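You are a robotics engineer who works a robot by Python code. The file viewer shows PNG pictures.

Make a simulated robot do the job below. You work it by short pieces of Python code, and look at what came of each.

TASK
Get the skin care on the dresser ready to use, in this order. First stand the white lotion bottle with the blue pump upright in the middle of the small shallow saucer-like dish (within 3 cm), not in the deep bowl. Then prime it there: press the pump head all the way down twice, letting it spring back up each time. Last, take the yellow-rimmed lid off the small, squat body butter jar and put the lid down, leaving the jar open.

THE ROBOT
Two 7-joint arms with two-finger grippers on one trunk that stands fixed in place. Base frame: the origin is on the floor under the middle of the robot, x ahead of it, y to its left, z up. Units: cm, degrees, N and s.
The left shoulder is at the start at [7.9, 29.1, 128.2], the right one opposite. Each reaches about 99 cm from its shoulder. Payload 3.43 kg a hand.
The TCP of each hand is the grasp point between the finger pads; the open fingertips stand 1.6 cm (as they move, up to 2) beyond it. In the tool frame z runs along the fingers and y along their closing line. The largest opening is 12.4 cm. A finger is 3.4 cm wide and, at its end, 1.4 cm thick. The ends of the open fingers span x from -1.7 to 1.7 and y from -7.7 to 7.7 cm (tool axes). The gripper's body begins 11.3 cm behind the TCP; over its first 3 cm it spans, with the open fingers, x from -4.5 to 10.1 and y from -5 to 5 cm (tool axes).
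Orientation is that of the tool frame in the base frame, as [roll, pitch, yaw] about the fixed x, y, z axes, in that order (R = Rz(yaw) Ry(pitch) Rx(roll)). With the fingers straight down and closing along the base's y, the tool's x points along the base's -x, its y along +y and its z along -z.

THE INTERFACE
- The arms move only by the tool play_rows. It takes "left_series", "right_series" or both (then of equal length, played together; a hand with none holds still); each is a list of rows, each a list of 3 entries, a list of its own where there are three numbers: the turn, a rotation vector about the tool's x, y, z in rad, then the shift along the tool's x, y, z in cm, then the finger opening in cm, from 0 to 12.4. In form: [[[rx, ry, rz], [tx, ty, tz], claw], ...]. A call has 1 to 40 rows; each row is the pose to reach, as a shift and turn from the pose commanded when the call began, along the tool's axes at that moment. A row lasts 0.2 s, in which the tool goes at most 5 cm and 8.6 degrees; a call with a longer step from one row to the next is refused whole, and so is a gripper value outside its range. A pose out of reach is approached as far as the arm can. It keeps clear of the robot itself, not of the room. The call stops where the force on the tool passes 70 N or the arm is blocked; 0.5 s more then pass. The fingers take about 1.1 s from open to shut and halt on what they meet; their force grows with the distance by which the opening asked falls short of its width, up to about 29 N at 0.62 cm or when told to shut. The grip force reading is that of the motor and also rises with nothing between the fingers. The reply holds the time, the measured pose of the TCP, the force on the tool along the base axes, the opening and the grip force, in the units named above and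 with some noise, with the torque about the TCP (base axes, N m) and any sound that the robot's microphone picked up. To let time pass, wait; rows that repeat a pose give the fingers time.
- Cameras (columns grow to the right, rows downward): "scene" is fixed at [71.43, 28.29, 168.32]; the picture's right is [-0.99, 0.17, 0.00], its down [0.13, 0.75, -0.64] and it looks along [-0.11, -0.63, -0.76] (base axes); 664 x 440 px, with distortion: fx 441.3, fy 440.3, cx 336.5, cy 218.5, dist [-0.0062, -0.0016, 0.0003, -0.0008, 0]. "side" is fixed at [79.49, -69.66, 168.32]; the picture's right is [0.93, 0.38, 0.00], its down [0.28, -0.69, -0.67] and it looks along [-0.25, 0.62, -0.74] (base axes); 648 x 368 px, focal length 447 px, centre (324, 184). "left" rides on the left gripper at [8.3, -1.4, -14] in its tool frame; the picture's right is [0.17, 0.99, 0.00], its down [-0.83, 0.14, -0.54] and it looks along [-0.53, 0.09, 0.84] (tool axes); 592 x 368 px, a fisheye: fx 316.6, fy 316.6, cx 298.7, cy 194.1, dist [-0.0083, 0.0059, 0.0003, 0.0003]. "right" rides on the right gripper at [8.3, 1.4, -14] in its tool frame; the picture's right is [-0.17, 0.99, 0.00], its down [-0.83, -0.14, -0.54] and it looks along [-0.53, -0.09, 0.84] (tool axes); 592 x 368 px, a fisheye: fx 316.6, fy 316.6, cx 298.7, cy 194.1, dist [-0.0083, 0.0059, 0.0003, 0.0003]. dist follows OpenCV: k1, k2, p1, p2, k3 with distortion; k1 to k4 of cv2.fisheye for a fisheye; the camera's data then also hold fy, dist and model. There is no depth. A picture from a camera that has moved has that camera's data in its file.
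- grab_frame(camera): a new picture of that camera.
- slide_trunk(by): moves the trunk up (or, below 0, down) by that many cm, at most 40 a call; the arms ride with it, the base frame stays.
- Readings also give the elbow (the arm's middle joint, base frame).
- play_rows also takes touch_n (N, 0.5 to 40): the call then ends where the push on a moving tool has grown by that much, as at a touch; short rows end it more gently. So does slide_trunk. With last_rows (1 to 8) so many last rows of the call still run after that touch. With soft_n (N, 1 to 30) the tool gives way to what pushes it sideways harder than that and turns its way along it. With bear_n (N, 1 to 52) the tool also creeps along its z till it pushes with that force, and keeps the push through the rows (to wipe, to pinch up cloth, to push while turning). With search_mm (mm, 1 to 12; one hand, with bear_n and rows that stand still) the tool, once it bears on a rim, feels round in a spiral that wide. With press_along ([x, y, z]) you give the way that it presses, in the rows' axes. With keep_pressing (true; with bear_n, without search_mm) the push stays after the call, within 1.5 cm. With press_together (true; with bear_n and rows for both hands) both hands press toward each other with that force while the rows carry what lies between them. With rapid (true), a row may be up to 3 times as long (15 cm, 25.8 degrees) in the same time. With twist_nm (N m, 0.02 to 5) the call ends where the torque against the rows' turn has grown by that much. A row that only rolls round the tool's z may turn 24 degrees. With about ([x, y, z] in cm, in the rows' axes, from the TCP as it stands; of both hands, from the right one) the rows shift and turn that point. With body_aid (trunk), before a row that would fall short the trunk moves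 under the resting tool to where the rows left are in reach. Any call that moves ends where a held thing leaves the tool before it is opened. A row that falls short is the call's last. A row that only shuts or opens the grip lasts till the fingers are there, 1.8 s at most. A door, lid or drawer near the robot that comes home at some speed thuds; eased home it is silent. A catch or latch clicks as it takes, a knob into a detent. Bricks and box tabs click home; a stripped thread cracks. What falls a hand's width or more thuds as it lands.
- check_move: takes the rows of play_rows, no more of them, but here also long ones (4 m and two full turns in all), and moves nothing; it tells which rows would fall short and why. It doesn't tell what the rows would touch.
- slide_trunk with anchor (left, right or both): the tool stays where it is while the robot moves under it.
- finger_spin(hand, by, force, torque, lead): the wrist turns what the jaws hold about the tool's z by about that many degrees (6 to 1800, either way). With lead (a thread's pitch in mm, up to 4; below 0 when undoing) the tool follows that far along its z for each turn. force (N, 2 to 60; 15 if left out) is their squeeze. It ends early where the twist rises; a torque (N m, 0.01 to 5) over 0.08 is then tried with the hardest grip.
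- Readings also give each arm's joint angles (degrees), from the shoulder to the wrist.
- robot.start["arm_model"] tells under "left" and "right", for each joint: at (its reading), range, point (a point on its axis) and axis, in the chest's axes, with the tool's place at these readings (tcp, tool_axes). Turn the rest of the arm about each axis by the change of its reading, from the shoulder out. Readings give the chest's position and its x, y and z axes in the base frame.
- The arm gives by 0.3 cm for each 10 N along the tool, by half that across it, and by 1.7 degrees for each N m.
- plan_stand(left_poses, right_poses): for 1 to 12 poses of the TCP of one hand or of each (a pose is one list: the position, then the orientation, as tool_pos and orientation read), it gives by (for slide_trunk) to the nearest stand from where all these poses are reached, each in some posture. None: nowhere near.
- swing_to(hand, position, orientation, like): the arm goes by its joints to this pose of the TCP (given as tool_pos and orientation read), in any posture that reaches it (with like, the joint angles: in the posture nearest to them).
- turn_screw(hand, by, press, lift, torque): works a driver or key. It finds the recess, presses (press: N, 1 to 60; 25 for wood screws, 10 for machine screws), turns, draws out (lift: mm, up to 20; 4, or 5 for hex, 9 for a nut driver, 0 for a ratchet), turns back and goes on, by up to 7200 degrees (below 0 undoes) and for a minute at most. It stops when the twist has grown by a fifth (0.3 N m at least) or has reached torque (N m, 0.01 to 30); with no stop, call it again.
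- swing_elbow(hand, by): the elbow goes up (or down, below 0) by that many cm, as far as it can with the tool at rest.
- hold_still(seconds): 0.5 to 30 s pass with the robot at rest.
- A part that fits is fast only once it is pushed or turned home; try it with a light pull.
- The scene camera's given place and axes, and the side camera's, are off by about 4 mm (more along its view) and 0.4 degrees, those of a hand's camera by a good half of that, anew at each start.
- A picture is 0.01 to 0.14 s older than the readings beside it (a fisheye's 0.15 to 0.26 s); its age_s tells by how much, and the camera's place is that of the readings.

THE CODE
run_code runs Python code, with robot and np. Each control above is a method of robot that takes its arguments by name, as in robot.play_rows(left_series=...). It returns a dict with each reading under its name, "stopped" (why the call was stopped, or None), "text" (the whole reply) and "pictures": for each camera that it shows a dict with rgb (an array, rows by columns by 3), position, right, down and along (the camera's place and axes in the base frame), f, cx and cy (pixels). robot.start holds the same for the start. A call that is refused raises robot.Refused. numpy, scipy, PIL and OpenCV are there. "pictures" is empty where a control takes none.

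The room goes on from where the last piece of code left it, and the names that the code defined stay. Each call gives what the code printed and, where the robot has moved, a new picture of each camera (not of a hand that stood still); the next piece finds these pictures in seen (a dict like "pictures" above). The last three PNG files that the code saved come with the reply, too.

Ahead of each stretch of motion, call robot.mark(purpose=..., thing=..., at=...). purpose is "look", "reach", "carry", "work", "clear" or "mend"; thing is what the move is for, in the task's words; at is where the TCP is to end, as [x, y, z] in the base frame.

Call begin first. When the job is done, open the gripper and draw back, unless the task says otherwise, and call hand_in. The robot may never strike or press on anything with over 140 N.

Request:
begin()

```text
The code runs in /workdir/runs/start0.
time: 0.0
left_tool_pos: [51.25, -0.2, 125.66]
left_orientation: [180.0, 0.0, 180.0]
left_contact_force: [-0.5, -0.7, 0.2]
left_torque: [-0.01, -0.01, 0.02]
left_opening: 12.39
left_gripper_force: 0.1
left_joint angles: [164.3, -2.7, -105.5, 78.6, -83.6, 48.2, 167.6]
left_elbow: [35.25, 24.06, 154.86]
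right_tool_pos: [51.7, -42.64, 128.26]
right_orientation: [-180.0, 0.1, 180.0]
right_contact_force: [-0.4, 0.0, -0.1]
right_torque: [-0.02, -0.01, 0.03]
right_opening: 12.41
right_gripper_force: 0.2
right_joint angles: [6.4, 146.7, 32.0, 92.9, -81.9, 50.4, 124.4]
right_elbow: [22.91, -48.85, 157.87]
trunk travel left (down, up): [-43.8, 15.3]
chest position: [6.2, -0.01, 129.13]
chest axes: [[0.8794, 0.0, -0.4762], [0.0, 1.0, 0.0], [0.4762, 0.0, 0.8794]]
at 0 s; pictures: scene, right, left, side
```

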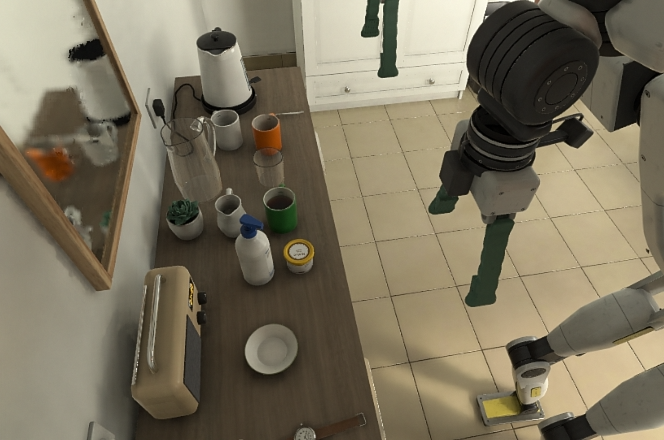

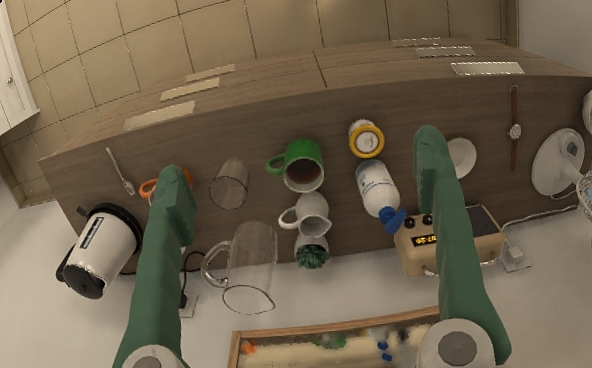

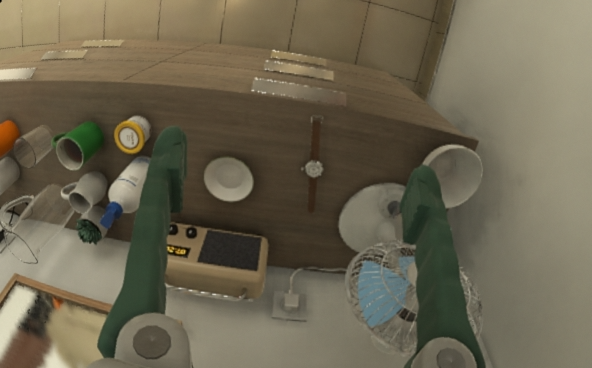

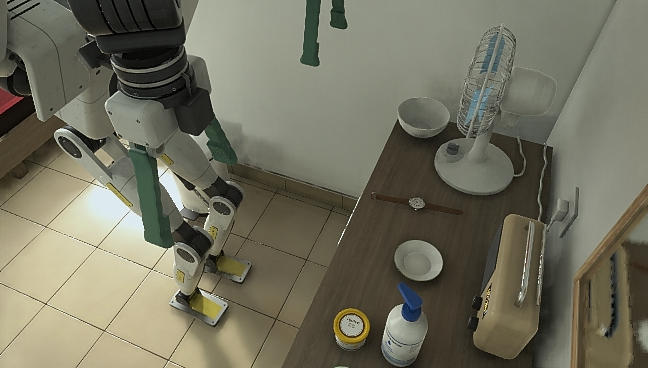

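```python
from PIL import Image
import cv2
S=robot.start
print(S.keys())
for k,p in S['pictures'].items():
    print(k,{a:(b if a!='rgb' else b.shape) for a,b in p.items()})
print(S['arm_model'])
def crop(p,box,sc,name):
    im=Image.fromarray(p['rgb'].astype(np.uint8)).crop(box); im=im.resize((im.width*sc,im.height*sc),Image.BICUBIC); im.save(name)
P=S['pictures']
crop(P['scene'],(200,170,350,390),5,'a.png')
crop(P['side'],(310,220,470,368),6,'b.png')
crop(P['right'],(320,100,490,250),6,'c.png')
```

```text
dict_keys(['stopped', 'text', 'time', 'left_tool_pos', 'left_orientation', 'left_contact_force', 'left_torque', 'left_opening', 'left_gripper_force', 'left_joint angles', 'left_elbow', 'right_tool_pos', 'right_orientation', 'right_contact_force', 'right_torque', 'right_opening', 'right_gripper_force', 'right_joint angles', 'right_elbow', 'trunk travel left (down, up)', 'chest position', 'chest axes', 'pictures', 'arm_model'])
scene {'position': array([ 71.43,  28.29, 168.32]), 'right': array([-0.9852,  0.1713,  0.    ]), 'down': array([ 0.131 ,  0.7534, -0.6444]), 'along': array([-0.1104, -0.6348, -0.7647]), 'f': 441.3, 'cx': 336.5, 'cy': 218.5, 'fy': 440.3, 'dist': array([-0.0062, -0.0016,  0.0003, -0.0008,  0.    ]), 'model': 'radial', 'age_s': 0.13, 'rgb': (440, 664, 3)}
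right {'position': array([ 43.41, -41.19, 142.11]), 'right': array([ 1.655e-01,  9.862e-01, -8.000e-04]), 'down': array([ 0.8301, -0.1388,  0.5401]), 'along': array([ 0.5325, -0.0901, -0.8416]), 'f': 316.6, 'cx': 298.7, 'cy': 194.1, 'fy': 316.6, 'dist': array([-0.0083,  0.0059,  0.0003,  0.0003]), 'model': 'fisheye', 'age_s': 0.257, 'rgb': (368, 592, 3)}
left {'position': array([ 43.06,  -1.68, 139.47]), 'right': array([-1.663e-01,  9.861e-01,  7.000e-04]), 'down': array([0.83  , 0.1396, 0.5399]), 'along': array([ 0.5323,  0.0903, -0.8418]), 'f': 316.6, 'cx': 298.7, 'cy': 194.1, 'fy': 316.6, 'dist': array([-0.0083,  0.0059,  0.0003,  0.0003]), 'model': 'fisheye', 'age_s': 0.191, 'rgb': (368, 592, 3)}
side {'position': array([ 79.49, -69.66, 168.32]), 'right': array([0.9261, 0.3772, 0.    ]), 'down': array([ 0.2802, -0.688 , -0.6694]), 'along': array([-0.2525,  0.62  , -0.7429]), 'f': 446.6, 'cx': 324.0, 'cy': 184.0, 'age_s': 0.114, 'rgb': (368, 648, 3)}
{'left': {'at': [164.26, -2.73, -105.53, 78.6, -83.65, 48.21, 167.57], 'range': [[-66.0, 170.0], [-23.0, 147.0], [-147.0, 147.0], [2.0, 144.0], [-84.0, 84.0], [-115.0, 115.0], [-172.0, 172.0]], 'point': [[2.0, 21.6, 0.0], [2.0, 29.1, 0.0], [5.13, 28.55, 11.1], [13.21, 24.17, 36.62], [21.99, -1.56, 41.79], [29.68, -0.28, 39.87], [32.3, -0.28, 35.04]], 'axis': [[0.0, -1.0, 0.0], [-0.9625, 0.0, 0.2713], [-0.271, 0.0477, -0.9614], [0.9308, 0.2674, -0.2491], [-0.2172, -0.1434, -0.9655], [-0.1891, 0.9766, -0.1025], [-0.4763, 0.0001, 0.8793]], 'slides': [False, False, False, False, False, False, False], 'tcp': [41.35, -0.28, 18.33], 'tool_axes': [[-0.8793, 0.0001, -0.4763], [0.0001, 1.0, 0.0], [0.4763, -0.0001, -0.8793]]}, 'right': {'at': [6.35, 146.68, 31.96, 92.93, -81.94, 50.41, 124.39], 'range': [[-66.0, 170.0], [-23.0, 147.0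], [-147.0, 147.0], [2.0, 144.0], [-84.0, 84.0], [-115.0, 115.0], [-172.0, 172.0]], 'point': [[2.0, -21.61, 0.0], [2.0, -29.1, 0.0], [0.93, -35.44, 9.59], [1.05, -48.82, 33.19], [23.28, -37.59, 45.26], [28.79, -42.69, 42.42], [31.41, -42.69, 37.59]], 'axis': [[0.0, -1.0, 0.0], [-0.9939, 0.0, -0.1106], [-0.0924, -0.5494, 0.8305], [-0.5776, 0.7089, 0.4047], [-0.0509, -0.526, 0.8489], [0.7257, 0.5645, 0.3933], [0.4764, 0.0, -0.8792]], 'slides': [False, False, False, False, False, False, False], 'tcp': [40.46, -42.69, 20.88], 'tool_axes': [[-0.8792, 0.0003, -0.4764], [0.0002, 1.0, 0.0002], [0.4764, 0.0, -0.8792]]}}
at 0 s; pictures: a.png, b.png, c.png
```

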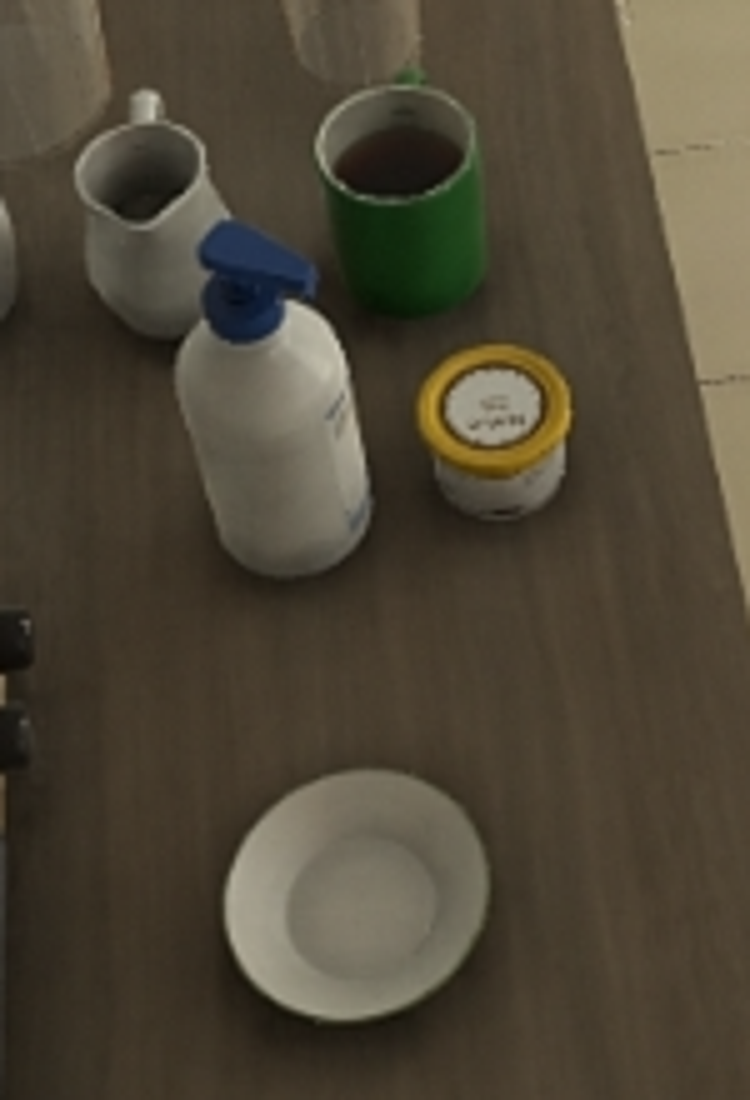

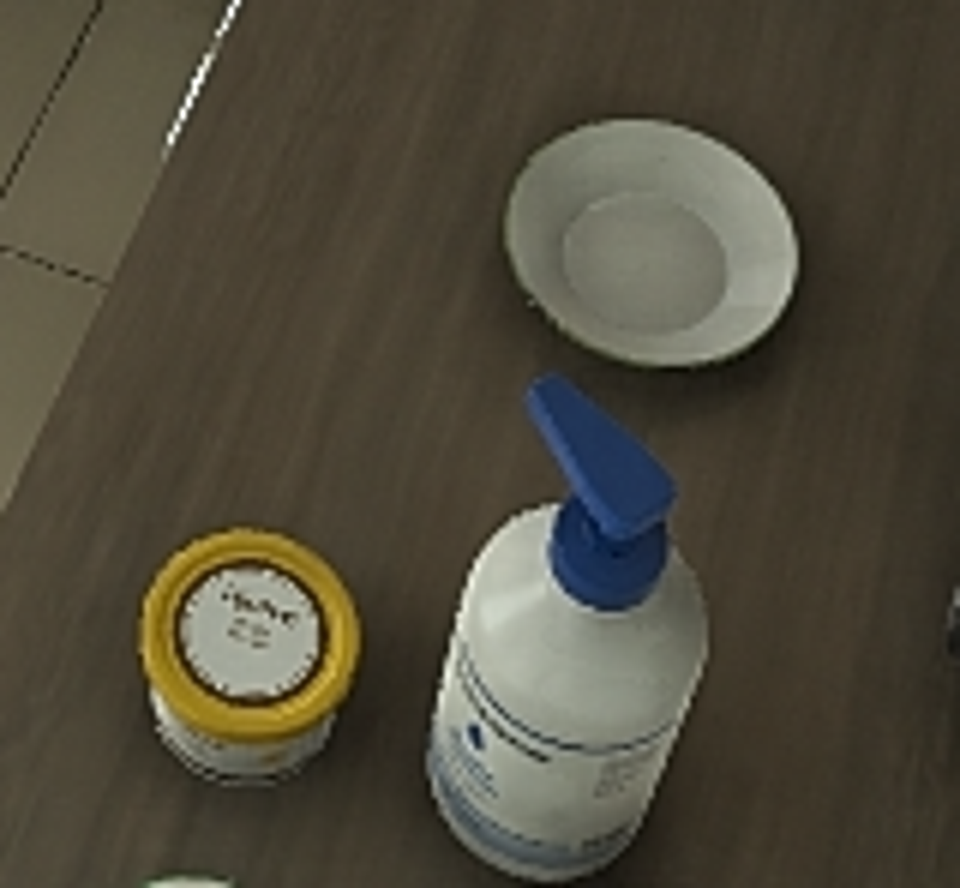

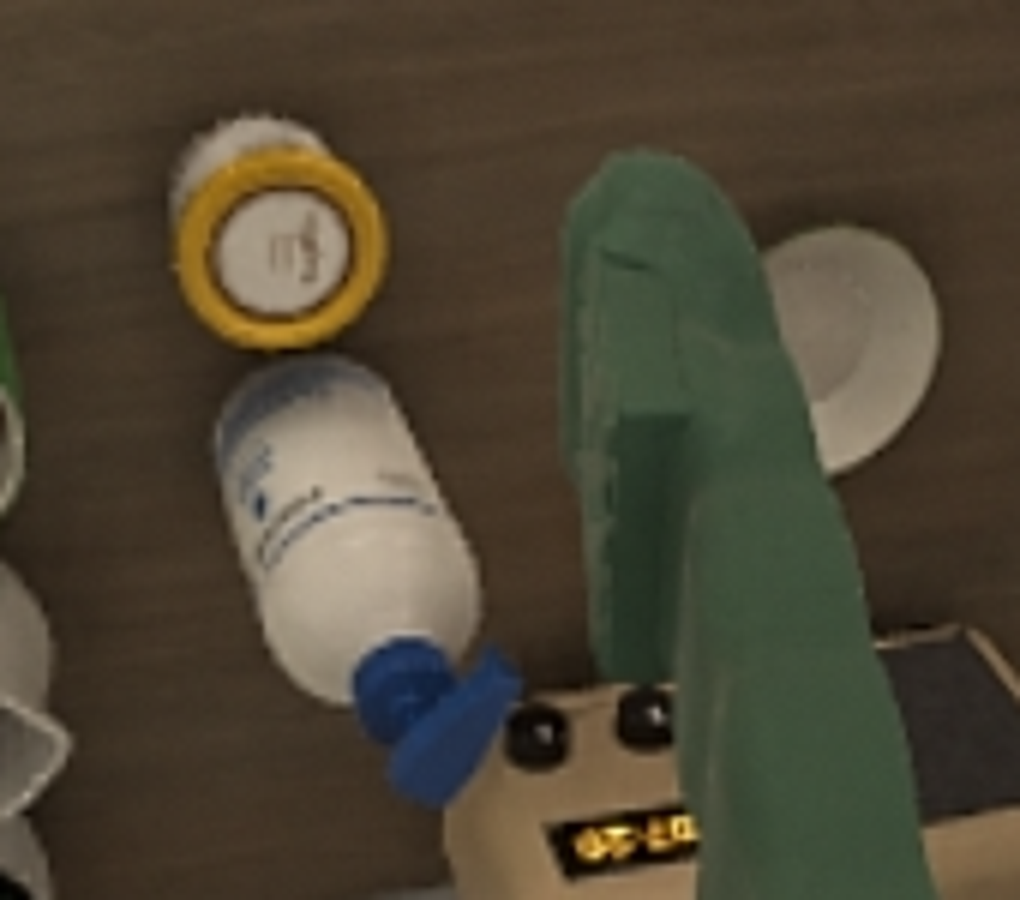

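```python
from scipy.spatial.transform import Rotation as Rot
from scipy.optimize import least_squares
def Kof(p): return np.array([[p['f'],0,p['cx']],[0,p.get('fy',p['f']),p['cy']],[0,0,1.]])
def Rof(p): return np.array([p['right'],p['down'],p['along']],float)
def ray(p,uv):
    uv=np.array(uv,float).reshape(1,1,2);K=Kof(p)
    m=p.get('model')
    if m=='fisheye': n=cv2.fisheye.undistortPoints(uv,K,np.array(p['dist'],float)).ravel()
    elif m: n=cv2.undistortPoints(uv,K,np.array(p['dist'],float)).ravel()
    else: n=(uv.ravel()-K[:2,2])/[K[0,0],K[1,1]]
    d=Rof(p).T@np.array([n[0],n[1],1]);return np.array(p['position'],float),d/np.linalg.norm(d)
def proj(p,X):
    X=np.array(X,float).reshape(-1,3);c=(X-p['position'])@Rof(p).T;K=Kof(p);m=p.get('model')
    if m=='fisheye':
        r=np.hypot(c[:,0],c[:,1])+1e-12;th=np.arctan2(r,c[:,2]);k=p['dist'];td=th*(1+k[0]*th**2+k[1]*th**4+k[2]*th**6+k[3]*th**8)
        return np.c_[K[0,0]*td*c[:,0]/r+K[0,2],K[1,1]*td*c[:,1]/r+K[1,2]]
    if m: return cv2.projectPoints(c,np.zeros(3),np.zeros(3),K,np.array(p['dist'],float))[0].reshape(-1,2)
    return c[:,:2]/c[:,2:]*[K[0,0],K[1,1]]+K[:2,2]
def tri(obs):
    A=np.zeros((3,3));b=np.zeros(3);rs=[]
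    for p,uv in obs:
        o,d=ray(p,uv);M=np.eye(3)-np.outer(d,d);A+=M;b+=M@o;rs.append((o,M))
    X=np.linalg.solve(A,b);return X.round(2),[round(float(np.linalg.norm(M@(X-o))),2) for o,M in rs]
def onz(p,uv,z):
    o,d=ray(p,uv);return (o+d*(z-o[2])/d[2]).round(2)
def cu(box,sc,x,y): return (box[0]+(x+.5)/sc-.5,box[1]+(y+.5)/sc-.5)
A=lambda x,y:(P['scene'],cu((200,170),5,x,y))
B=lambda x,y:(P['side'],cu((310,220),6,x,y))
C=lambda x,y:(P['right'],cu((320,100),6,x,y))
print('lid',tri([A(494,406),B(252,632),C(283,252)]))
print('dish bottom',tri([A(362,908),B(645,264)]))
print('dish rim',tri([A(357,895),B(652,243),(P['left'],(228.5,179))]))
print('nozzle tip',tri([A(312,274),B(541,380),C(508,665)]))
print('head back',tri([A(212,238),B(648,512),C(415,792)]))
print('collar',tri([A(241,296),B(608,540),C(403,695)]))
crop(P['left'],(80,100,270,250),5,'a.png')
```

```text
lid (array([ 69.85, -32.3 ,  85.07]), [0.28, 0.34, 0.45])
dish bottom (array([ 78.31, -11.2 ,  80.78]), [0.21, 0.21])
dish rim (array([ 78.3 , -11.04,  81.99]), [0.24, 0.26, 0.21])
nozzle tip (array([ 76.56, -28.88, 100.18]), [0.34, 0.4, 0.49])
head back (array([ 80.5 , -31.63, 100.16]), [0.25, 0.33, 0.36])
collar (array([ 79.73, -31.15,  96.75]), [0.28, 0.27, 0.41])
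at 0 s; pictures: a.png
```

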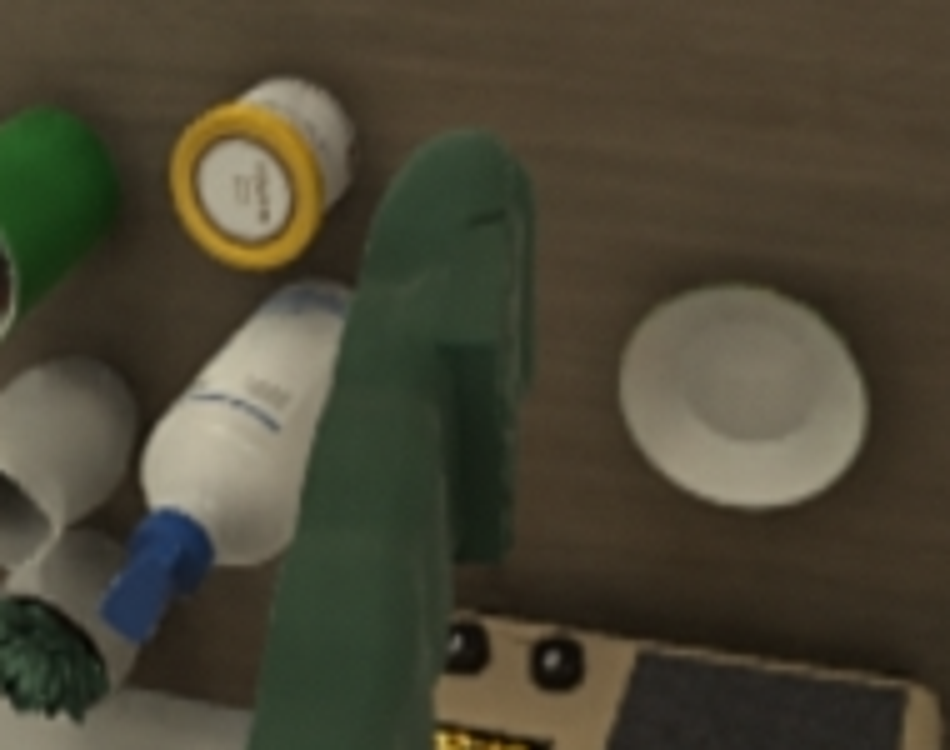

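```python
D=lambda x,y:(P['left'],cu((80,100),5,x,y))
crop(P['scene'],(140,90,340,290),5,'a.png')
crop(P['scene'],(120,250,400,440),4,'b.png')
crop(P['side'],(330,90,580,368),4,'c.png')
print(tri([A(494,406),B(252,632),C(283,252),D(245,190)]))
```

```text
(array([ 69.83, -32.3 ,  85.03]), [0.31, 0.35, 0.43, 0.07])
at 0 s; pictures: a.png, b.png, c.png
```

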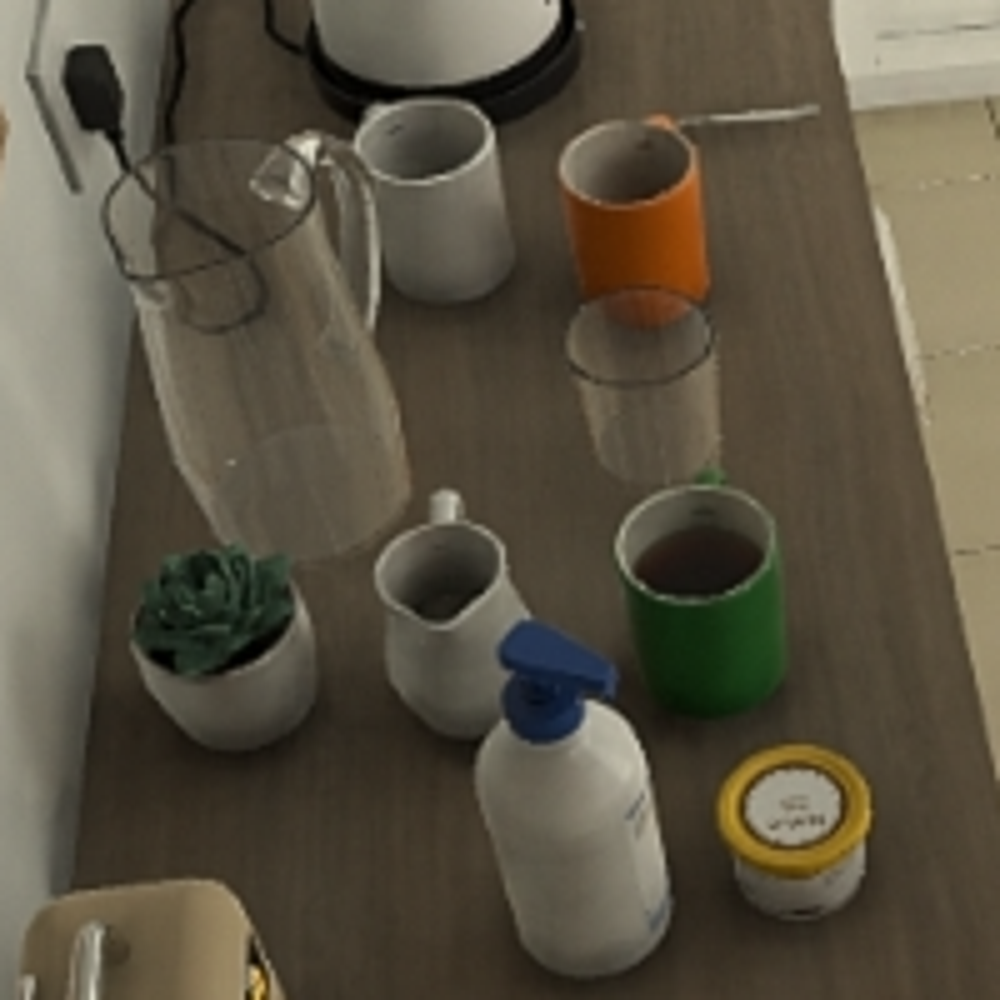

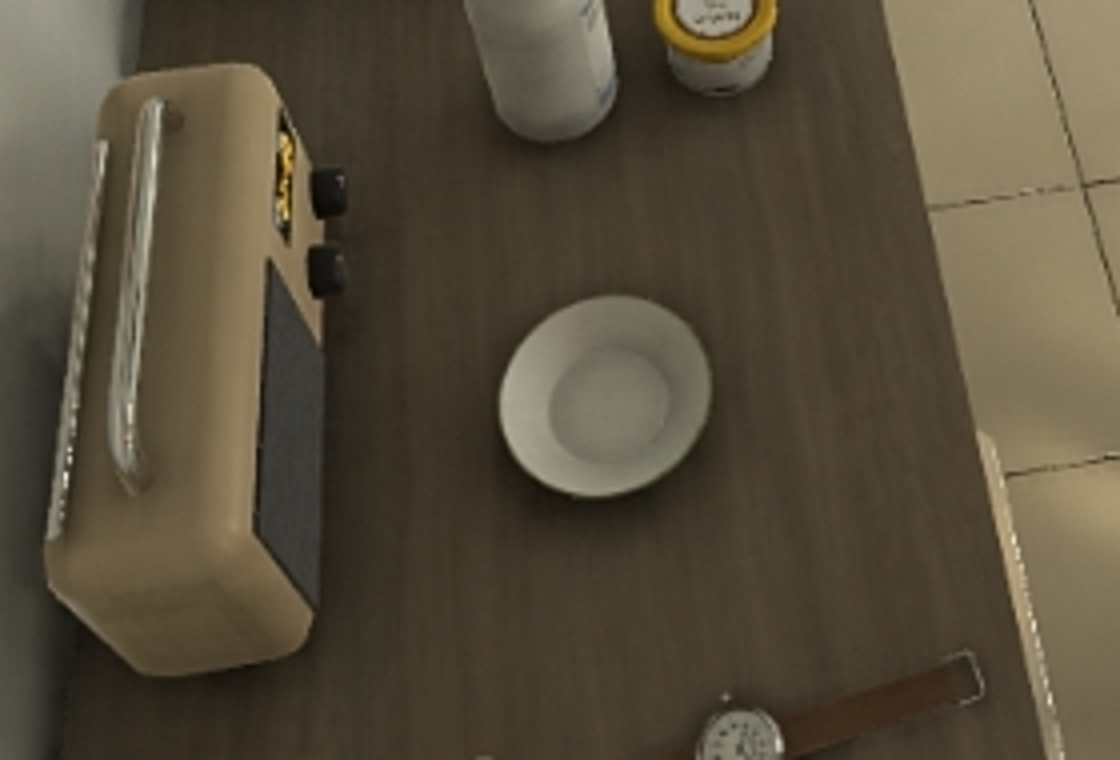

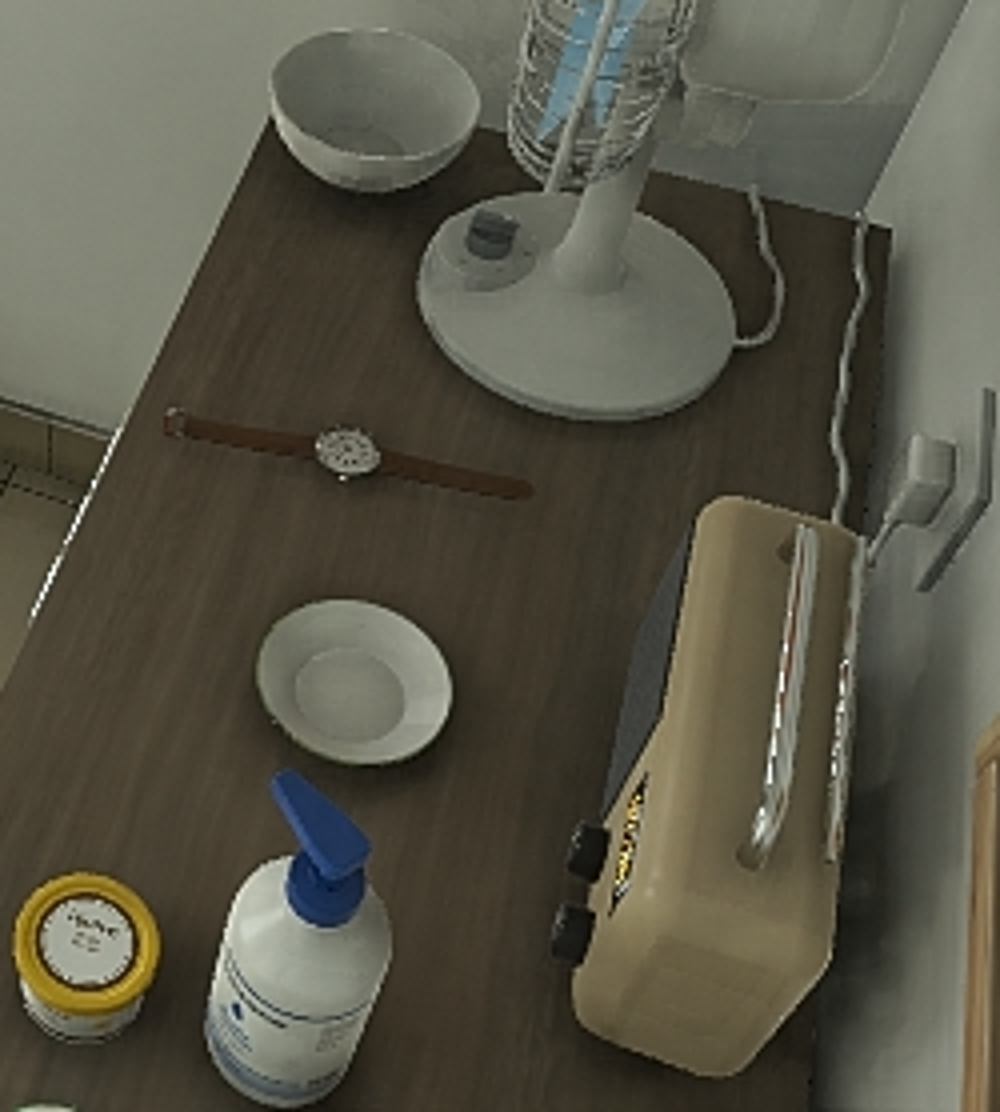

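```python
A2=lambda x,y:(P['scene'],cu((120,250),4,x,y))
A3=lambda x,y:(P['scene'],cu((140,90),5,x,y))
B2=lambda x,y:(P['side'],cu((330,90),4,x,y))
print('buckle',tri([A2(978,675),B2(167,421),(P['left'],(316.5,116.5))]))
print('watch',tri([A2(740,747),B2(347,450),(P['left'],(314,169)),(P['right'],(515.5,131))]))
print('crown',tri([A2(727,697),B2(343,478)]))
print('strap end',tri([B2(535,491),(P['left'],(311,211))]))
print('knob1',tri([A2(343,192),B2(560,935),C(537,735)]))
print('knob2',tri([A2(341,272),B2(575,852),C(648,718),D(557,662)]))
print('green mug rim',tri([A3(697,542),(P['right'],(303.5,175.5)),(P['left'],(69,153))]))
print('creamer rim',tri([A3(441,572),(P['right'],(313.5,226.5))]))
for z in (79.5,80):
  print('edge',onz(*A2(885,0),z),onz(*A2(1040,755),z),onz(*B2(0,690),z),onz(*B2(270,120),z))
  print('bottle near bottom edge',onz(*A(290,577),z),onz(*B(520,880),z))
  print('jar near bottom edge',onz(*A(500,520),z),onz(*B(235,783),z),onz(*C(245,115),z),onz(*D(320,88),z))
def circ(c,r,n=60):
    t=np.linspace(0,2*np.pi,n);return np.c_[c[0]+r*np.cos(t),c[1]+r*np.sin(t),np.full(n,c[2])]
from PIL import ImageDraw
def overlay(p,box,sc,curves,name=None):
    im=Image.fromarray(p['rgb'].astype(np.uint8)).crop(box); im=im.resize((im.width*sc,im.height*sc),Image.BICUBIC);d=ImageDraw.Draw(im)
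    for c in curves:
        uv=(proj(p,c)+.5-np.array(box[:2]))*sc-.5
        if len(uv)==1: d.ellipse([uv[0,0]-3,uv[0,1]-3,uv[0,0]+3,uv[0,1]+3],outline=(255,0,0))
        else: d.line([tuple(u) for u in uv],fill=(255,0,0),width=1)
    if name: im.save(name)
    return im
cs=[circ((69.83,-32.3,85),3.5),circ((69.83,-32.3,80),3.0),circ((79.7,-31.15,80),3.7),circ((79.7,-31.15,92),3.7),circ((79.7,-31.15,96.7),1.6),circ((78.3,-11.1,82),5.5),circ((78.3,-11.1,80.6),3.1)]
overlay(P['scene'],(200,170,350,390),5,cs,'a.png');overlay(P['side'],(310,220,470,368),6,cs,'b.png');overlay(P['right'],(320,100,490,250),6,cs,'c.png')
```

```text
buckle (array([62.19,  4.98, 80.28]), [0.19, 0.2, 0.14])
watch (array([73.4 ,  6.59, 80.93]), [0.39, 0.48, 0.13, 0.62])
crown (array([74.01,  3.99, 80.99]), [0.2, 0.2])
strap end (array([85.44,  8.56, 79.46]), [0.29, 0.29])
knob1 (array([ 91.1 , -23.33,  85.57]), [0.34, 0.48, 0.46])
knob2 (array([ 91.12, -18.59,  85.67]), [0.34, 0.48, 0.4, 0.2])
green mug rim (array([ 72.5 , -45.32,  89.93]), [0.26, 0.13, 0.18])
creamer rim (array([ 84.71, -45.09,  90.42]), [0.15, 0.15])
edge [ 59.27 -35.27  79.5 ] [59.87  8.58 79.5 ] [ 59.68 -17.57  79.5 ] [60.08 37.64 79.5 ]
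bottle near bottom edge [ 80.24 -28.55  79.5 ] [ 80.51 -34.67  79.5 ]
jar near bottom edge [ 70.21 -30.01  79.5 ] [ 70.81 -35.18  79.5 ] [ 66.64 -32.02  79.5 ] [ 67.22 -31.2   79.5 ]
edge [ 59.34 -34.91  80.  ] [59.93  8.69 80.  ] [ 59.79 -17.86  80.  ] [60.19 37.04 80.  ]
bottle near bottom edge [ 80.19 -28.23  80.  ] [ 80.5  -34.87  80.  ]
jar near bottom edge [ 70.21 -29.68  80.  ] [ 70.85 -35.37  80.  ] [ 66.46 -32.09  80.  ] [ 67.02 -30.95  80.  ]
at 0 s; pictures: a.png, b.png, c.png
```

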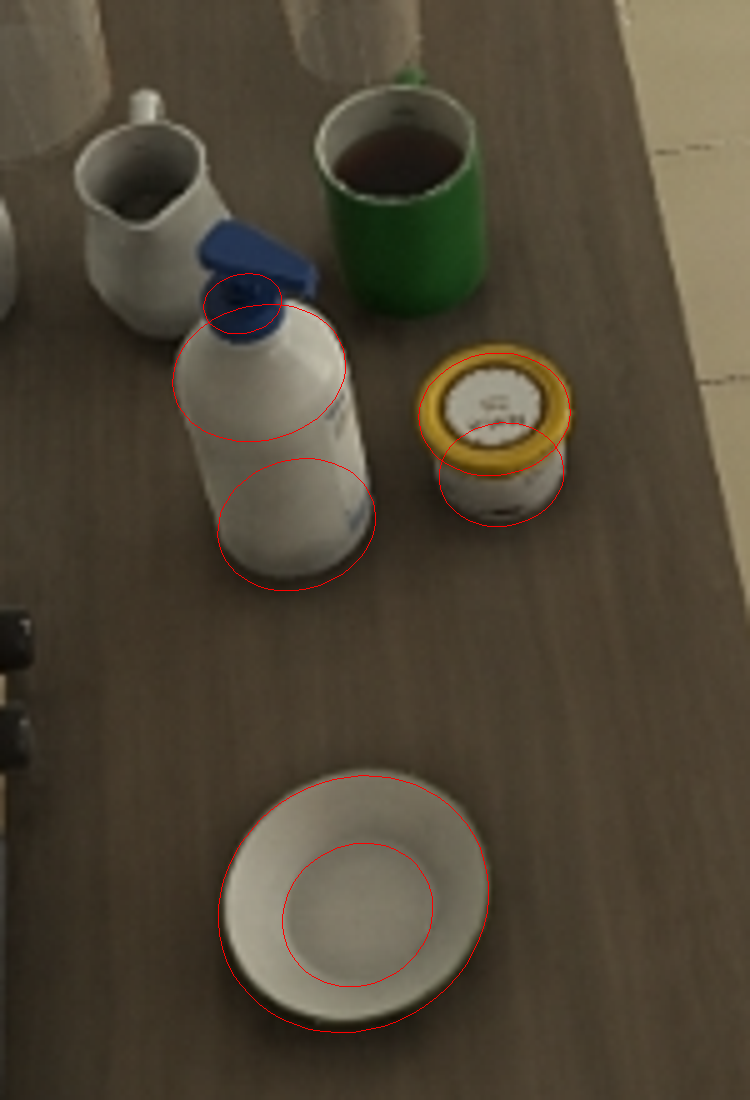

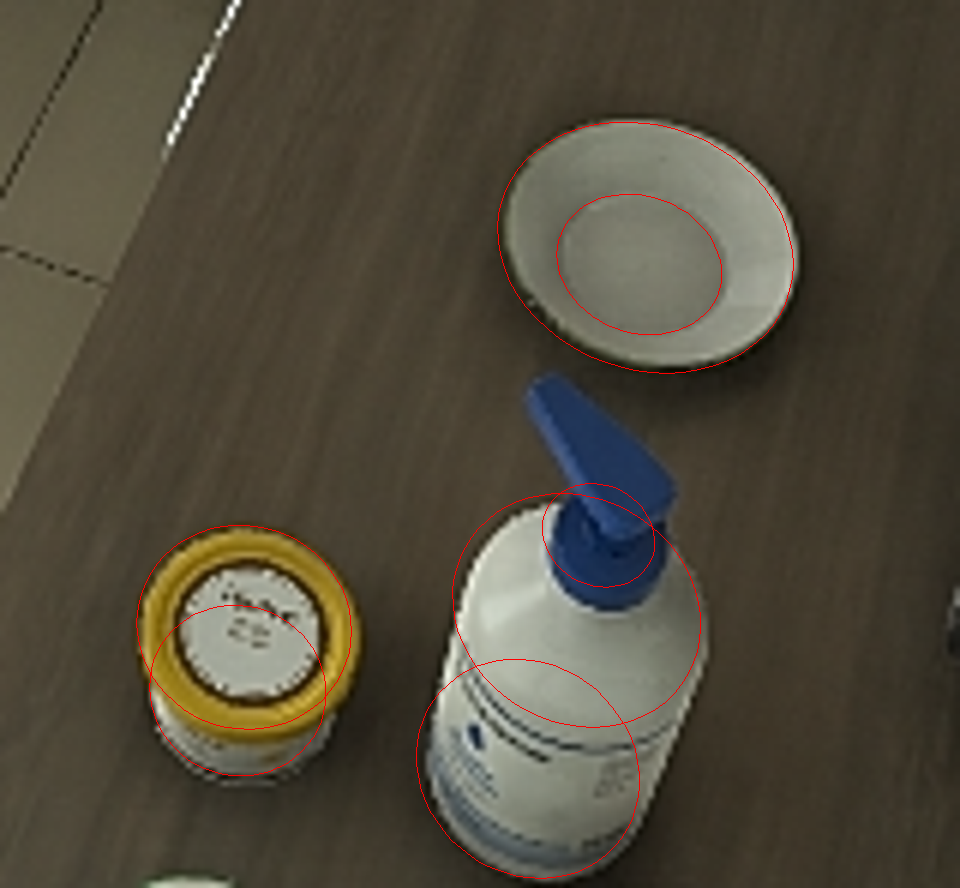

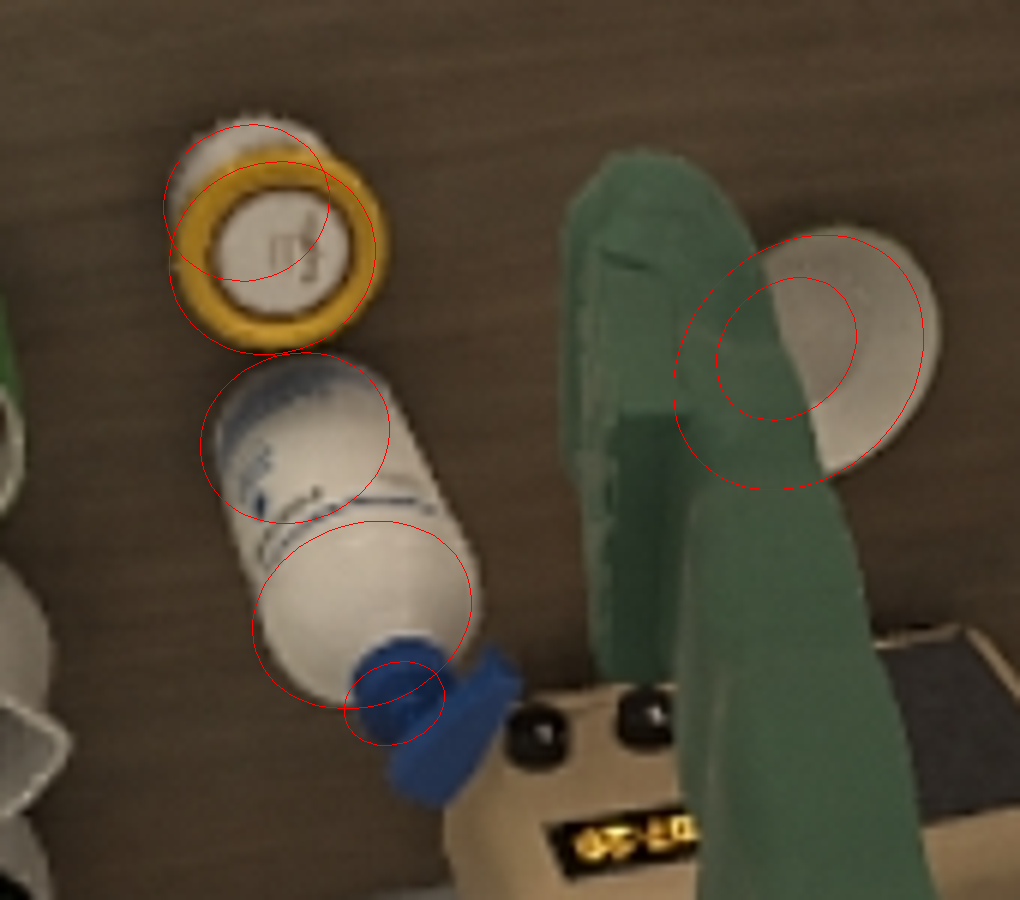

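```python
from scipy.interpolate import PchipInterpolator, CubicSpline
R0=Rot.from_euler('xyz',[180,0,180],degrees=True)
def ori(tilt=0,yaw=0,spin=0): # tilt: fingers lean forward; yaw about base z
    return Rot.from_euler('z',yaw,degrees=True)*Rot.from_euler('y',-tilt,degrees=True)*R0*Rot.from_euler('z',spin,degrees=True)
def eul(R): return R.as_euler('xyz',degrees=True).round(2).tolist()
cmd={h:dict(p=np.array(S[h+'_tool_pos'],float),R=Rot.from_euler('xyz',S[h+'_orientation'],degrees=True),g=12.4) for h in('left','right')}
def torows(h,poses):
    c=cmd[h];return [[(c['R'].inv()*R).as_rotvec().tolist(),c['R'].inv().apply(np.array(p,float)-c['p']).tolist(),float(np.clip(g,0,12.4))] for p,R,g in poses]
def path(h,wps,v=3.5,w=6.5,nmin=3,n=None):
    c=cmd[h];W=[(c['p'],c['R'],c['g'])]+list(wps)
    ps=np.array([np.array(x[0],float) for x in W]);rv=np.array([(c['R'].inv()*x[1]).as_rotvec() for x in W]);gs=np.array([x[2] for x in W],float)
    d=[max(np.linalg.norm(ps[i+1]-ps[i])/v,np.degrees((W[i][1].inv()*W[i+1][1]).magnitude())/w,1e-3) for i in range(len(W)-1)]
    s=np.r_[0,np.cumsum(d)]
    if n is None: n=max(nmin,int(np.ceil(s[-1]*1.3))+1)
    t=np.linspace(0,1,1001);vel=np.clip(np.minimum(t,1-t)/0.25,0,1);vel=np.sin(vel*np.pi/2);u=np.cumsum(vel);u=u/u[-1]
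    ss=np.interp(np.arange(1,n+1)/n,t,u)*s[-1]
    fp=PchipInterpolator(s,ps);fr=PchipInterpolator(s,rv);fg=PchipInterpolator(s,gs)
    return [(fp(x),c['R']*Rot.from_rotvec(fr(x)),float(fg(x))) for x in ss]
def show(r,hs=('right',)):
    print('t',r['time'],'stopped',r['stopped'])
    for h in hs: print(h,r[h+'_tool_pos'],r[h+'_orientation'],'F',r[h+'_contact_force'],'T',r[h+'_torque'],'open',r[h+'_opening'],'gf',r[h+'_gripper_force'],'q',r[h+'_joint angles'])
def play(h,poses,**kw):
    r=robot.play_rows(**{h+'_series':torows(h,poses)},**kw)
    if r['stopped']: cmd[h]=dict(p=np.array(r[h+'_tool_pos'],float),R=Rot.from_euler('xyz',r[h+'_orientation'],degrees=True),g=poses[-1][2])
    else: cmd[h]=dict(p=np.array(poses[-1][0],float),R=poses[-1][1],g=poses[-1][2])
    return r
def chk(h,poses): print(robot.check_move(**{h+'_series':torows(h,poses)})['text'])
print(ori(45).as_matrix().round(2))
poses=[[79.7,-31.1,89]+eul(ori(45)),[78.3,-11.1,89.6]+eul(ori(45)),[78.3,-11.1,104]+eul(ori(0)),[78.3,-11.1,99.5]+eul(ori(0)),[69.8,-32.3,85.5]+eul(ori(0))]
print(robot.plan_stand(right_poses=poses)['text'])
for p in poses: print(robot.plan_stand(right_poses=[p])['text'])
chk('right',[([68,-31.1,99],ori(45),11),([79.7,-31.1,89],ori(45),11),([79,-21,94],ori(45),11),([78.3,-11.1,89.6],ori(45),11),([72,-11.1,101],ori(30),11),([78.3,-11.1,104],ori(0),0),([78.3,-11.1,99.5],ori(0),0),([78.3,-11.1,104],ori(0),0),([69.8,-32.3,95],ori(0),9),([69.8,-32.3,85.5],ori(0),9)])
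```

```text
[[-0.71 -0.    0.71]
 [ 0.    1.    0.  ]
 [-0.71  0.   -0.71]]
by: None
by: 0.0
by: 0.0
by: None
by: None
by: -20.0
right hand would fall short: row 3, 4, 5, 6, 7, 8, 9, 10 (row 3: joint 1, 2 at its end (1 is at the shoulder); short by 3.6 cm and 0.0 degrees; another posture of the arm reaches the last pose; with body_aid the robot looks for a place from which the rows are in reach)
at 0 s; pictures: scene, side
```

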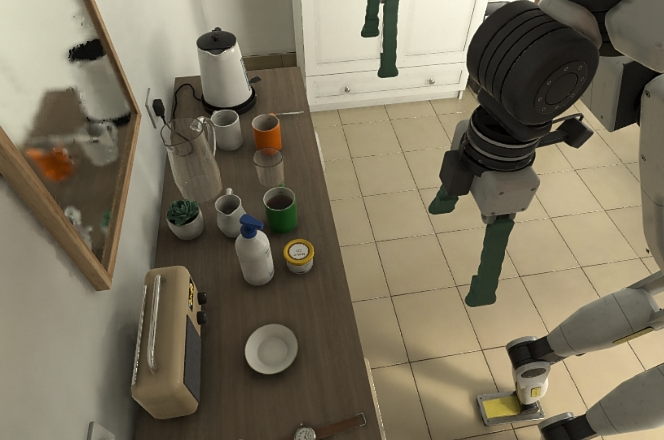

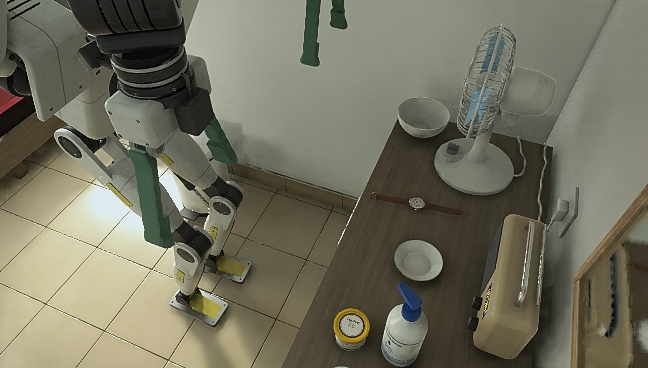

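```python
AM=S['arm_model']
chest=dict(p=np.array(S['chest position'],float),R=np.array(S['chest axes'],float).T)
def fk(h,q,ch=None,full=False):
    ch=ch or chest;m=AM[h];Rm=np.eye(3);t=np.zeros(3);pts=[]
    for i in range(7):
        a=np.array(m['axis'][i],float);a/=np.linalg.norm(a);p=np.array(m['point'][i],float)
        pts.append(ch['p']+ch['R']@(Rm@p+t))
        Ri=cv2.Rodrigues(a*np.radians(q[i]-m['at'][i]))[0]
        t=Rm@(p-Ri@p)+t;Rm=Rm@Ri
    pos=ch['p']+ch['R']@(Rm@np.array(m['tcp'])+t);Rt=ch['R']@Rm@np.array(m['tool_axes']).T
    return (pos,Rt,np.array(pts)) if full else (pos,Rt)
for h in('left','right'):
    a=fk(h,S[h+'_joint angles'],full=True);print(a[0].round(1),a[1].round(2),a[2].round(1))
def ik(h,p,R,q0,ch=None,reg=0.0):
    rg=np.array(AM[h]['range']);Rm=R.as_matrix();q0=np.clip(q0,rg[:,0]+.01,rg[:,1]-.01)
    def f(q):
        a,b=fk(h,q,ch);return np.r_[a-p,30*cv2.Rodrigues(Rm.T@b)[0].ravel(),reg*(q-q0)]
    s=least_squares(f,q0,bounds=(rg[:,0],rg[:,1]),max_nfev=60);return s.x,np.linalg.norm(s.fun[:6])
rng=np.random.default_rng(0)
def sols(h,p,R,ch=None,n=25):
    rg=np.array(AM[h]['range']);out=[]
    for i in range(n):
        q,e=ik(h,np.array(p,float),R,rng.uniform(rg[:,0],rg[:,1]),ch)
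        if e<.1: out.append((np.minimum(q-rg[:,0],rg[:,1]-q).min(),q))
    return sorted(out,key=lambda x:-x[0])
for p,R in [([79.7,-31.1,89],ori(45)),([78.3,-11.1,89.6],ori(45)),([78.3,-11.1,101],ori(25)),([69.8,-32.3,85.5],ori(15))]:
    print(p)
    for m,q in sols('right',p,R)[:8]: print('  ',round(m),q.round(0),fk('right',q,full=True)[2][3].round(0))
```

```text
[ 51.3  -0.3 125.6] [[-1.  0.  0.]
 [ 0.  1. -0.]
 [-0. -0. -1.]] [[  8.   21.6 128.2]
 [  8.   29.1 128.2]
 [ 16.   28.5 136.5]
 [ 35.2  24.2 155.1]
 [ 45.4  -1.6 155.5]
 [ 51.3  -0.3 150.1]
 [ 51.3  -0.3 144.6]]
[ 51.8 -42.7 128.3] [[-1. -0.  0.]
 [-0.  1.  0.]
 [-0.  0. -1.]] [[  8.  -21.6 128.2]
 [  8.  -29.1 128.2]
 [ 11.6 -35.4 137.1]
 [ 22.9 -48.8 157.8]
 [ 48.2 -37.6 157.9]
 [ 51.7 -42.7 152.8]
 [ 51.7 -42.7 147.3]]
[79.7, -31.1, 89]
   50 [105.  40. -97.  84. -34. -35. 117.] [ 38. -52. 121.]
   46 [ 63.  23. -20.  83. -36. -60.  57.] [ 31. -43. 100.]
   45 [ 90.  40. -71.  83. -39. -42. 102.] [ 36. -52. 114.]
   45 [ 67.  29. -31.  83. -39. -55.  70.] [ 32. -46. 103.]
   45 [ 87.  40. -67.  83. -39. -43.  99.] [ 36. -51. 113.]
   45 [ 69.  30. -33.  83. -39. -54.  73.] [ 32. -47. 104.]
   32 [ 116.   37. -115.   84.  -29.  -31.  128.] [ 40. -50. 125.]
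   14 [ 57.  -9.  11.  85.  14. -67. -26.] [ 29. -24.  96.]
[78.3, -11.1, 89.6]
   41 [ 86.  18. -64.  79. -43. -62. 103.] [ 40. -38. 109.]
   40 [ 84.  17. -62.  79. -42. -63. 100.] [ 40. -38. 108.]
   40 [ 87.  18. -66.  79. -44. -61. 105.] [ 41. -38. 110.]
   39 [ 81.  16. -58.  80. -39. -65.  94.] [ 39. -37. 107.]
   38 [ 90.  18. -71.  78. -46. -59. 111.] [ 42. -38. 111.]
   36 [ 73.  13. -47.  81. -26. -69.  72.] [ 36. -36. 103.]
   36 [ 73.  13. -47.  81. -26. -69.  72.] [ 36. -36. 103.]
   36 [ 99.  18. -84.  78. -48. -52. 125.] [ 43. -38. 116.]
[78.3, -11.1, 101]
   15 [  78.   -8.  -17.   74.    0. -100.   19.] [ 39. -23. 106.]
   15 [  78.   -8.  -17.   74.   -1. -100.   19.] [ 39. -23. 106.]
   14 [  79.   -8.  -20.   74.   10. -101.   12.] [ 39. -23. 106.]
   14 [  79.   -8.  -21.   74.   11. -101.   11.] [ 39. -23. 106.]
   14 [  79.   -8.  -21.   74.   12. -101.   10.] [ 39. -23. 106.]
   14 [  80.   -7.  -25.   72.   29. -101.   -3.] [ 40. -23. 107.]
   13 [  87.   -9.  -34.   61.   71. -102.  -38.] [ 41. -21. 110.]
   2 [115.   8. -75.  57. -82. -29. 132.] [ 46. -32. 126.]
[69.8, -32.3, 85.5]
   14 [  59.    1.    5.   85.   -3. -101.   -2.] [ 30. -30.  97.]
   11 [103.  36. -82.  75. -73. -21. 124.] [ 40. -49. 120.]
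   7 [ 98.  36. -73.  74. -77. -26. 121.] [ 39. -49. 117.]
   5 [ 95.  35. -68.  73. -79. -28. 120.] [ 39. -49. 116.]
   3 [ 93.  34. -63.  73. -81. -31. 118.] [ 39. -48. 115.]
   2 [-63. 145.  71.  79. -60.  -8. 134.] [ 41. -49. 126.]
   1 [ 91.  33. -58.  72. -83. -34. 117.] [ 39. -48. 114.]
   0 [ 90.  33. -57.  72. -84. -35. 116.] [ 39. -48. 114.]
at 0 s; pictures: none, as the robot has not moved
```

```python
q0=np.array(S['right_joint angles'],float)
pre=np.array([60,-32,101.]);Rpre=ori(36)
ss=sols('right',pre,Rpre,n=50)
def segd(x,a,b):
    t=np.clip((x-a)@(b-a)/((b-a)@(b-a)),0,1);return np.linalg.norm(x-a-t*(b-a))
for m,q in ss[:30]:
    tr=np.array([fk('right',q0+(q-q0)*t)[0] for t in np.linspace(0,1,21)])
    print(round(m),q.round(0),fk('right',q,full=True)[2][3].round(0),'dev',round(max(segd(x,tr[0],tr[-1]) for x in tr),1),tr[10].round(0),tr[:,2].min().round(0))
def track(h,q,poses,ch=None):
    for p,R in poses:
        p0,Rm=fk(h,q,ch);Ra=Rot.from_matrix(Rm);rv=(Ra.inv()*R).as_rotvec()
        for t in np.linspace(0,1,7)[1:]:
            q,e=ik(h,p0+(np.array(p)-p0)*t,Ra*Rot.from_rotvec(rv*t),q,ch,reg=0.01)
        print(p,round(e,2),q.round(0),fk(h,q,ch,full=True)[2][[3,5]].round(0).tolist())
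    return q
q,e=ik('right',pre,Rpre,np.array([70,55,-55,115,-50,-40,100.]),reg=0.003);print(q.round(0),e)
track('right',q,[([79.7,-31.1,89],ori(45)),([78.3,-11.1,89.6],ori(45,15)),([78.3,-11.1,104],ori(35,15)),([78.3,-11.1,100],ori(35,15)),([69.8,-32.3,92],ori(20)),([69.8,-32.3,85],ori(20))])
```

```text
11 [-32. 132.  50. 127. -54. -29. 161.] [ 33. -56. 140.] dev 5.9 [ 59. -42. 111.] 101.0
8 [-24. 139.  37. 127. -43. -27. 163.] [ 34. -53. 145.] dev 6.7 [ 60. -42. 112.] 101.0
8 [120.  55. -91. 125. -76. -33. 157.] [ 33. -59. 129.] dev 31.7 [ 42. -64. 105.] 96.0
4 [  48.   -4.    8.  128.   -4. -111.   -5.] [ 24. -27.  93.] dev 27.2 [ 66. -63. 115.] 101.0
4 [  48.   -5.   10.  128.   -7. -111.   -5.] [ 24. -26.  93.] dev 27.3 [ 65. -63. 115.] 101.0
4 [  49.  -10.   15.  128.  -16. -111.   -2.] [ 24. -23.  94.] dev 27.3 [ 65. -64. 115.] 101.0
4 [  48.   11.   -7.  127.   23. -111.  -12.] [ 24. -36.  94.] dev 27.5 [ 68. -63. 119.] 101.0
4 [  48.   11.   -7.  127.   24. -111.  -12.] [ 24. -36.  94.] dev 27.5 [ 68. -63. 119.] 101.0
3 [-20. 144.  29. 127. -37. -27. 165.] [ 34. -51. 147.] dev 7.0 [ 60. -43. 112.] 101.0
3 [  49.   15.  -12.  127.   31. -112.  -14.] [ 24. -39.  94.] dev 27.7 [ 68. -63. 120.] 101.0
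3 [113.  54. -82. 125. -81. -34. 156.] [ 33. -59. 126.] dev 31.6 [ 42. -64. 105.] 97.0
3 [  50.   19.  -16.  127.   38. -112.  -15.] [ 24. -41.  95.] dev 27.8 [ 69. -63. 121.] 101.0
3 [  54.  -20.   28.  127.  -36. -112.    2.] [ 26. -17.  96.] dev 27.7 [ 63. -65. 115.] 101.0
2 [113.  54. -81. 125. -82. -34. 156.] [ 33. -59. 126.] dev 31.6 [ 42. -64. 105.] 97.0
2 [  51.   21.  -18.  127.   42. -113.  -16.] [ 25. -42.  96.] dev 27.9 [ 69. -63. 122.] 101.0
2 [  53.   24.  -23.  127.   48. -113.  -18.] [ 25. -44.  97.] dev 28.1 [ 69. -63. 123.] 101.0
1 [-19. 146.  26. 127. -34. -26. 165.] [ 34. -50. 148.] dev 7.1 [ 60. -43. 112.] 101.0
1 [111.  54. -79. 125. -83. -34. 156.] [ 33. -58. 125.] dev 31.6 [ 42. -64. 105.] 97.0
1 [111.  54. -78. 125. -83. -34. 156.] [ 33. -58. 125.] dev 31.6 [ 42. -64. 105.] 97.0
1 [  56.   29.  -30.  126.   59. -114.  -20.] [ 26. -47.  99.] dev 28.3 [ 69. -64. 125.] 101.0
1 [110.  54. -78. 125. -83. -35. 156.] [ 33. -58. 125.] dev 31.5 [ 42. -64. 105.] 97.0
0 [110.  54. -77. 125. -84. -35. 156.] [ 33. -58. 125.] dev 31.5 [ 42. -64. 105.] 97.0
0 [  58.   32.  -34.  126.   64. -115.  -21.] [ 27. -48. 100.] dev 28.5 [ 69. -64. 126.] 101.0
0 [  59.   33.  -35.  126.   65. -115.  -21.] [ 27. -48. 101.] dev 28.5 [ 69. -64. 127.] 101.0
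0 [109.  54. -77. 125. -84. -35. 156.] [ 33. -58. 125.] dev 31.5 [ 42. -64. 105.] 97.0
[109.  54. -77. 125. -84. -35. 156.] 0.006558368424909412
[79.7, -31.1, 89] 0.01 [ 98.  41. -85.  83. -36. -38. 110.] [[37.0, -52.0, 118.0], [62.0, -31.0, 106.0]]
[78.3, -11.1, 89.6] 0.0 [100.  25. -86.  81. -38. -39. 108.] [[42.0, -42.0, 117.0], [62.0, -16.0, 107.0]]
[78.3, -11.1, 104] 0.0 [114.  19. -77.  76. -72. -28. 123.] [[45.0, -39.0, 126.0], [65.0, -15.0, 124.0]]
[78.3, -11.1, 100] 0.0 [111.  20. -78.  76. -67. -30. 121.] [[45.0, -39.0, 124.0], [65.0, -15.0, 120.0]]
[69.8, -32.3, 92] 0.0 [106.  40. -78.  85. -77. -23. 130.] [[39.0, -52.0, 122.0], [61.0, -32.0, 115.0]]
[69.8, -32.3, 85] 0.0 [100.  39. -81.  81. -68. -26. 125.] [[38.0, -51.0, 119.0], [61.0, -32.0, 108.0]]
at 0 s; pictures: none, as the robot has not moved
```

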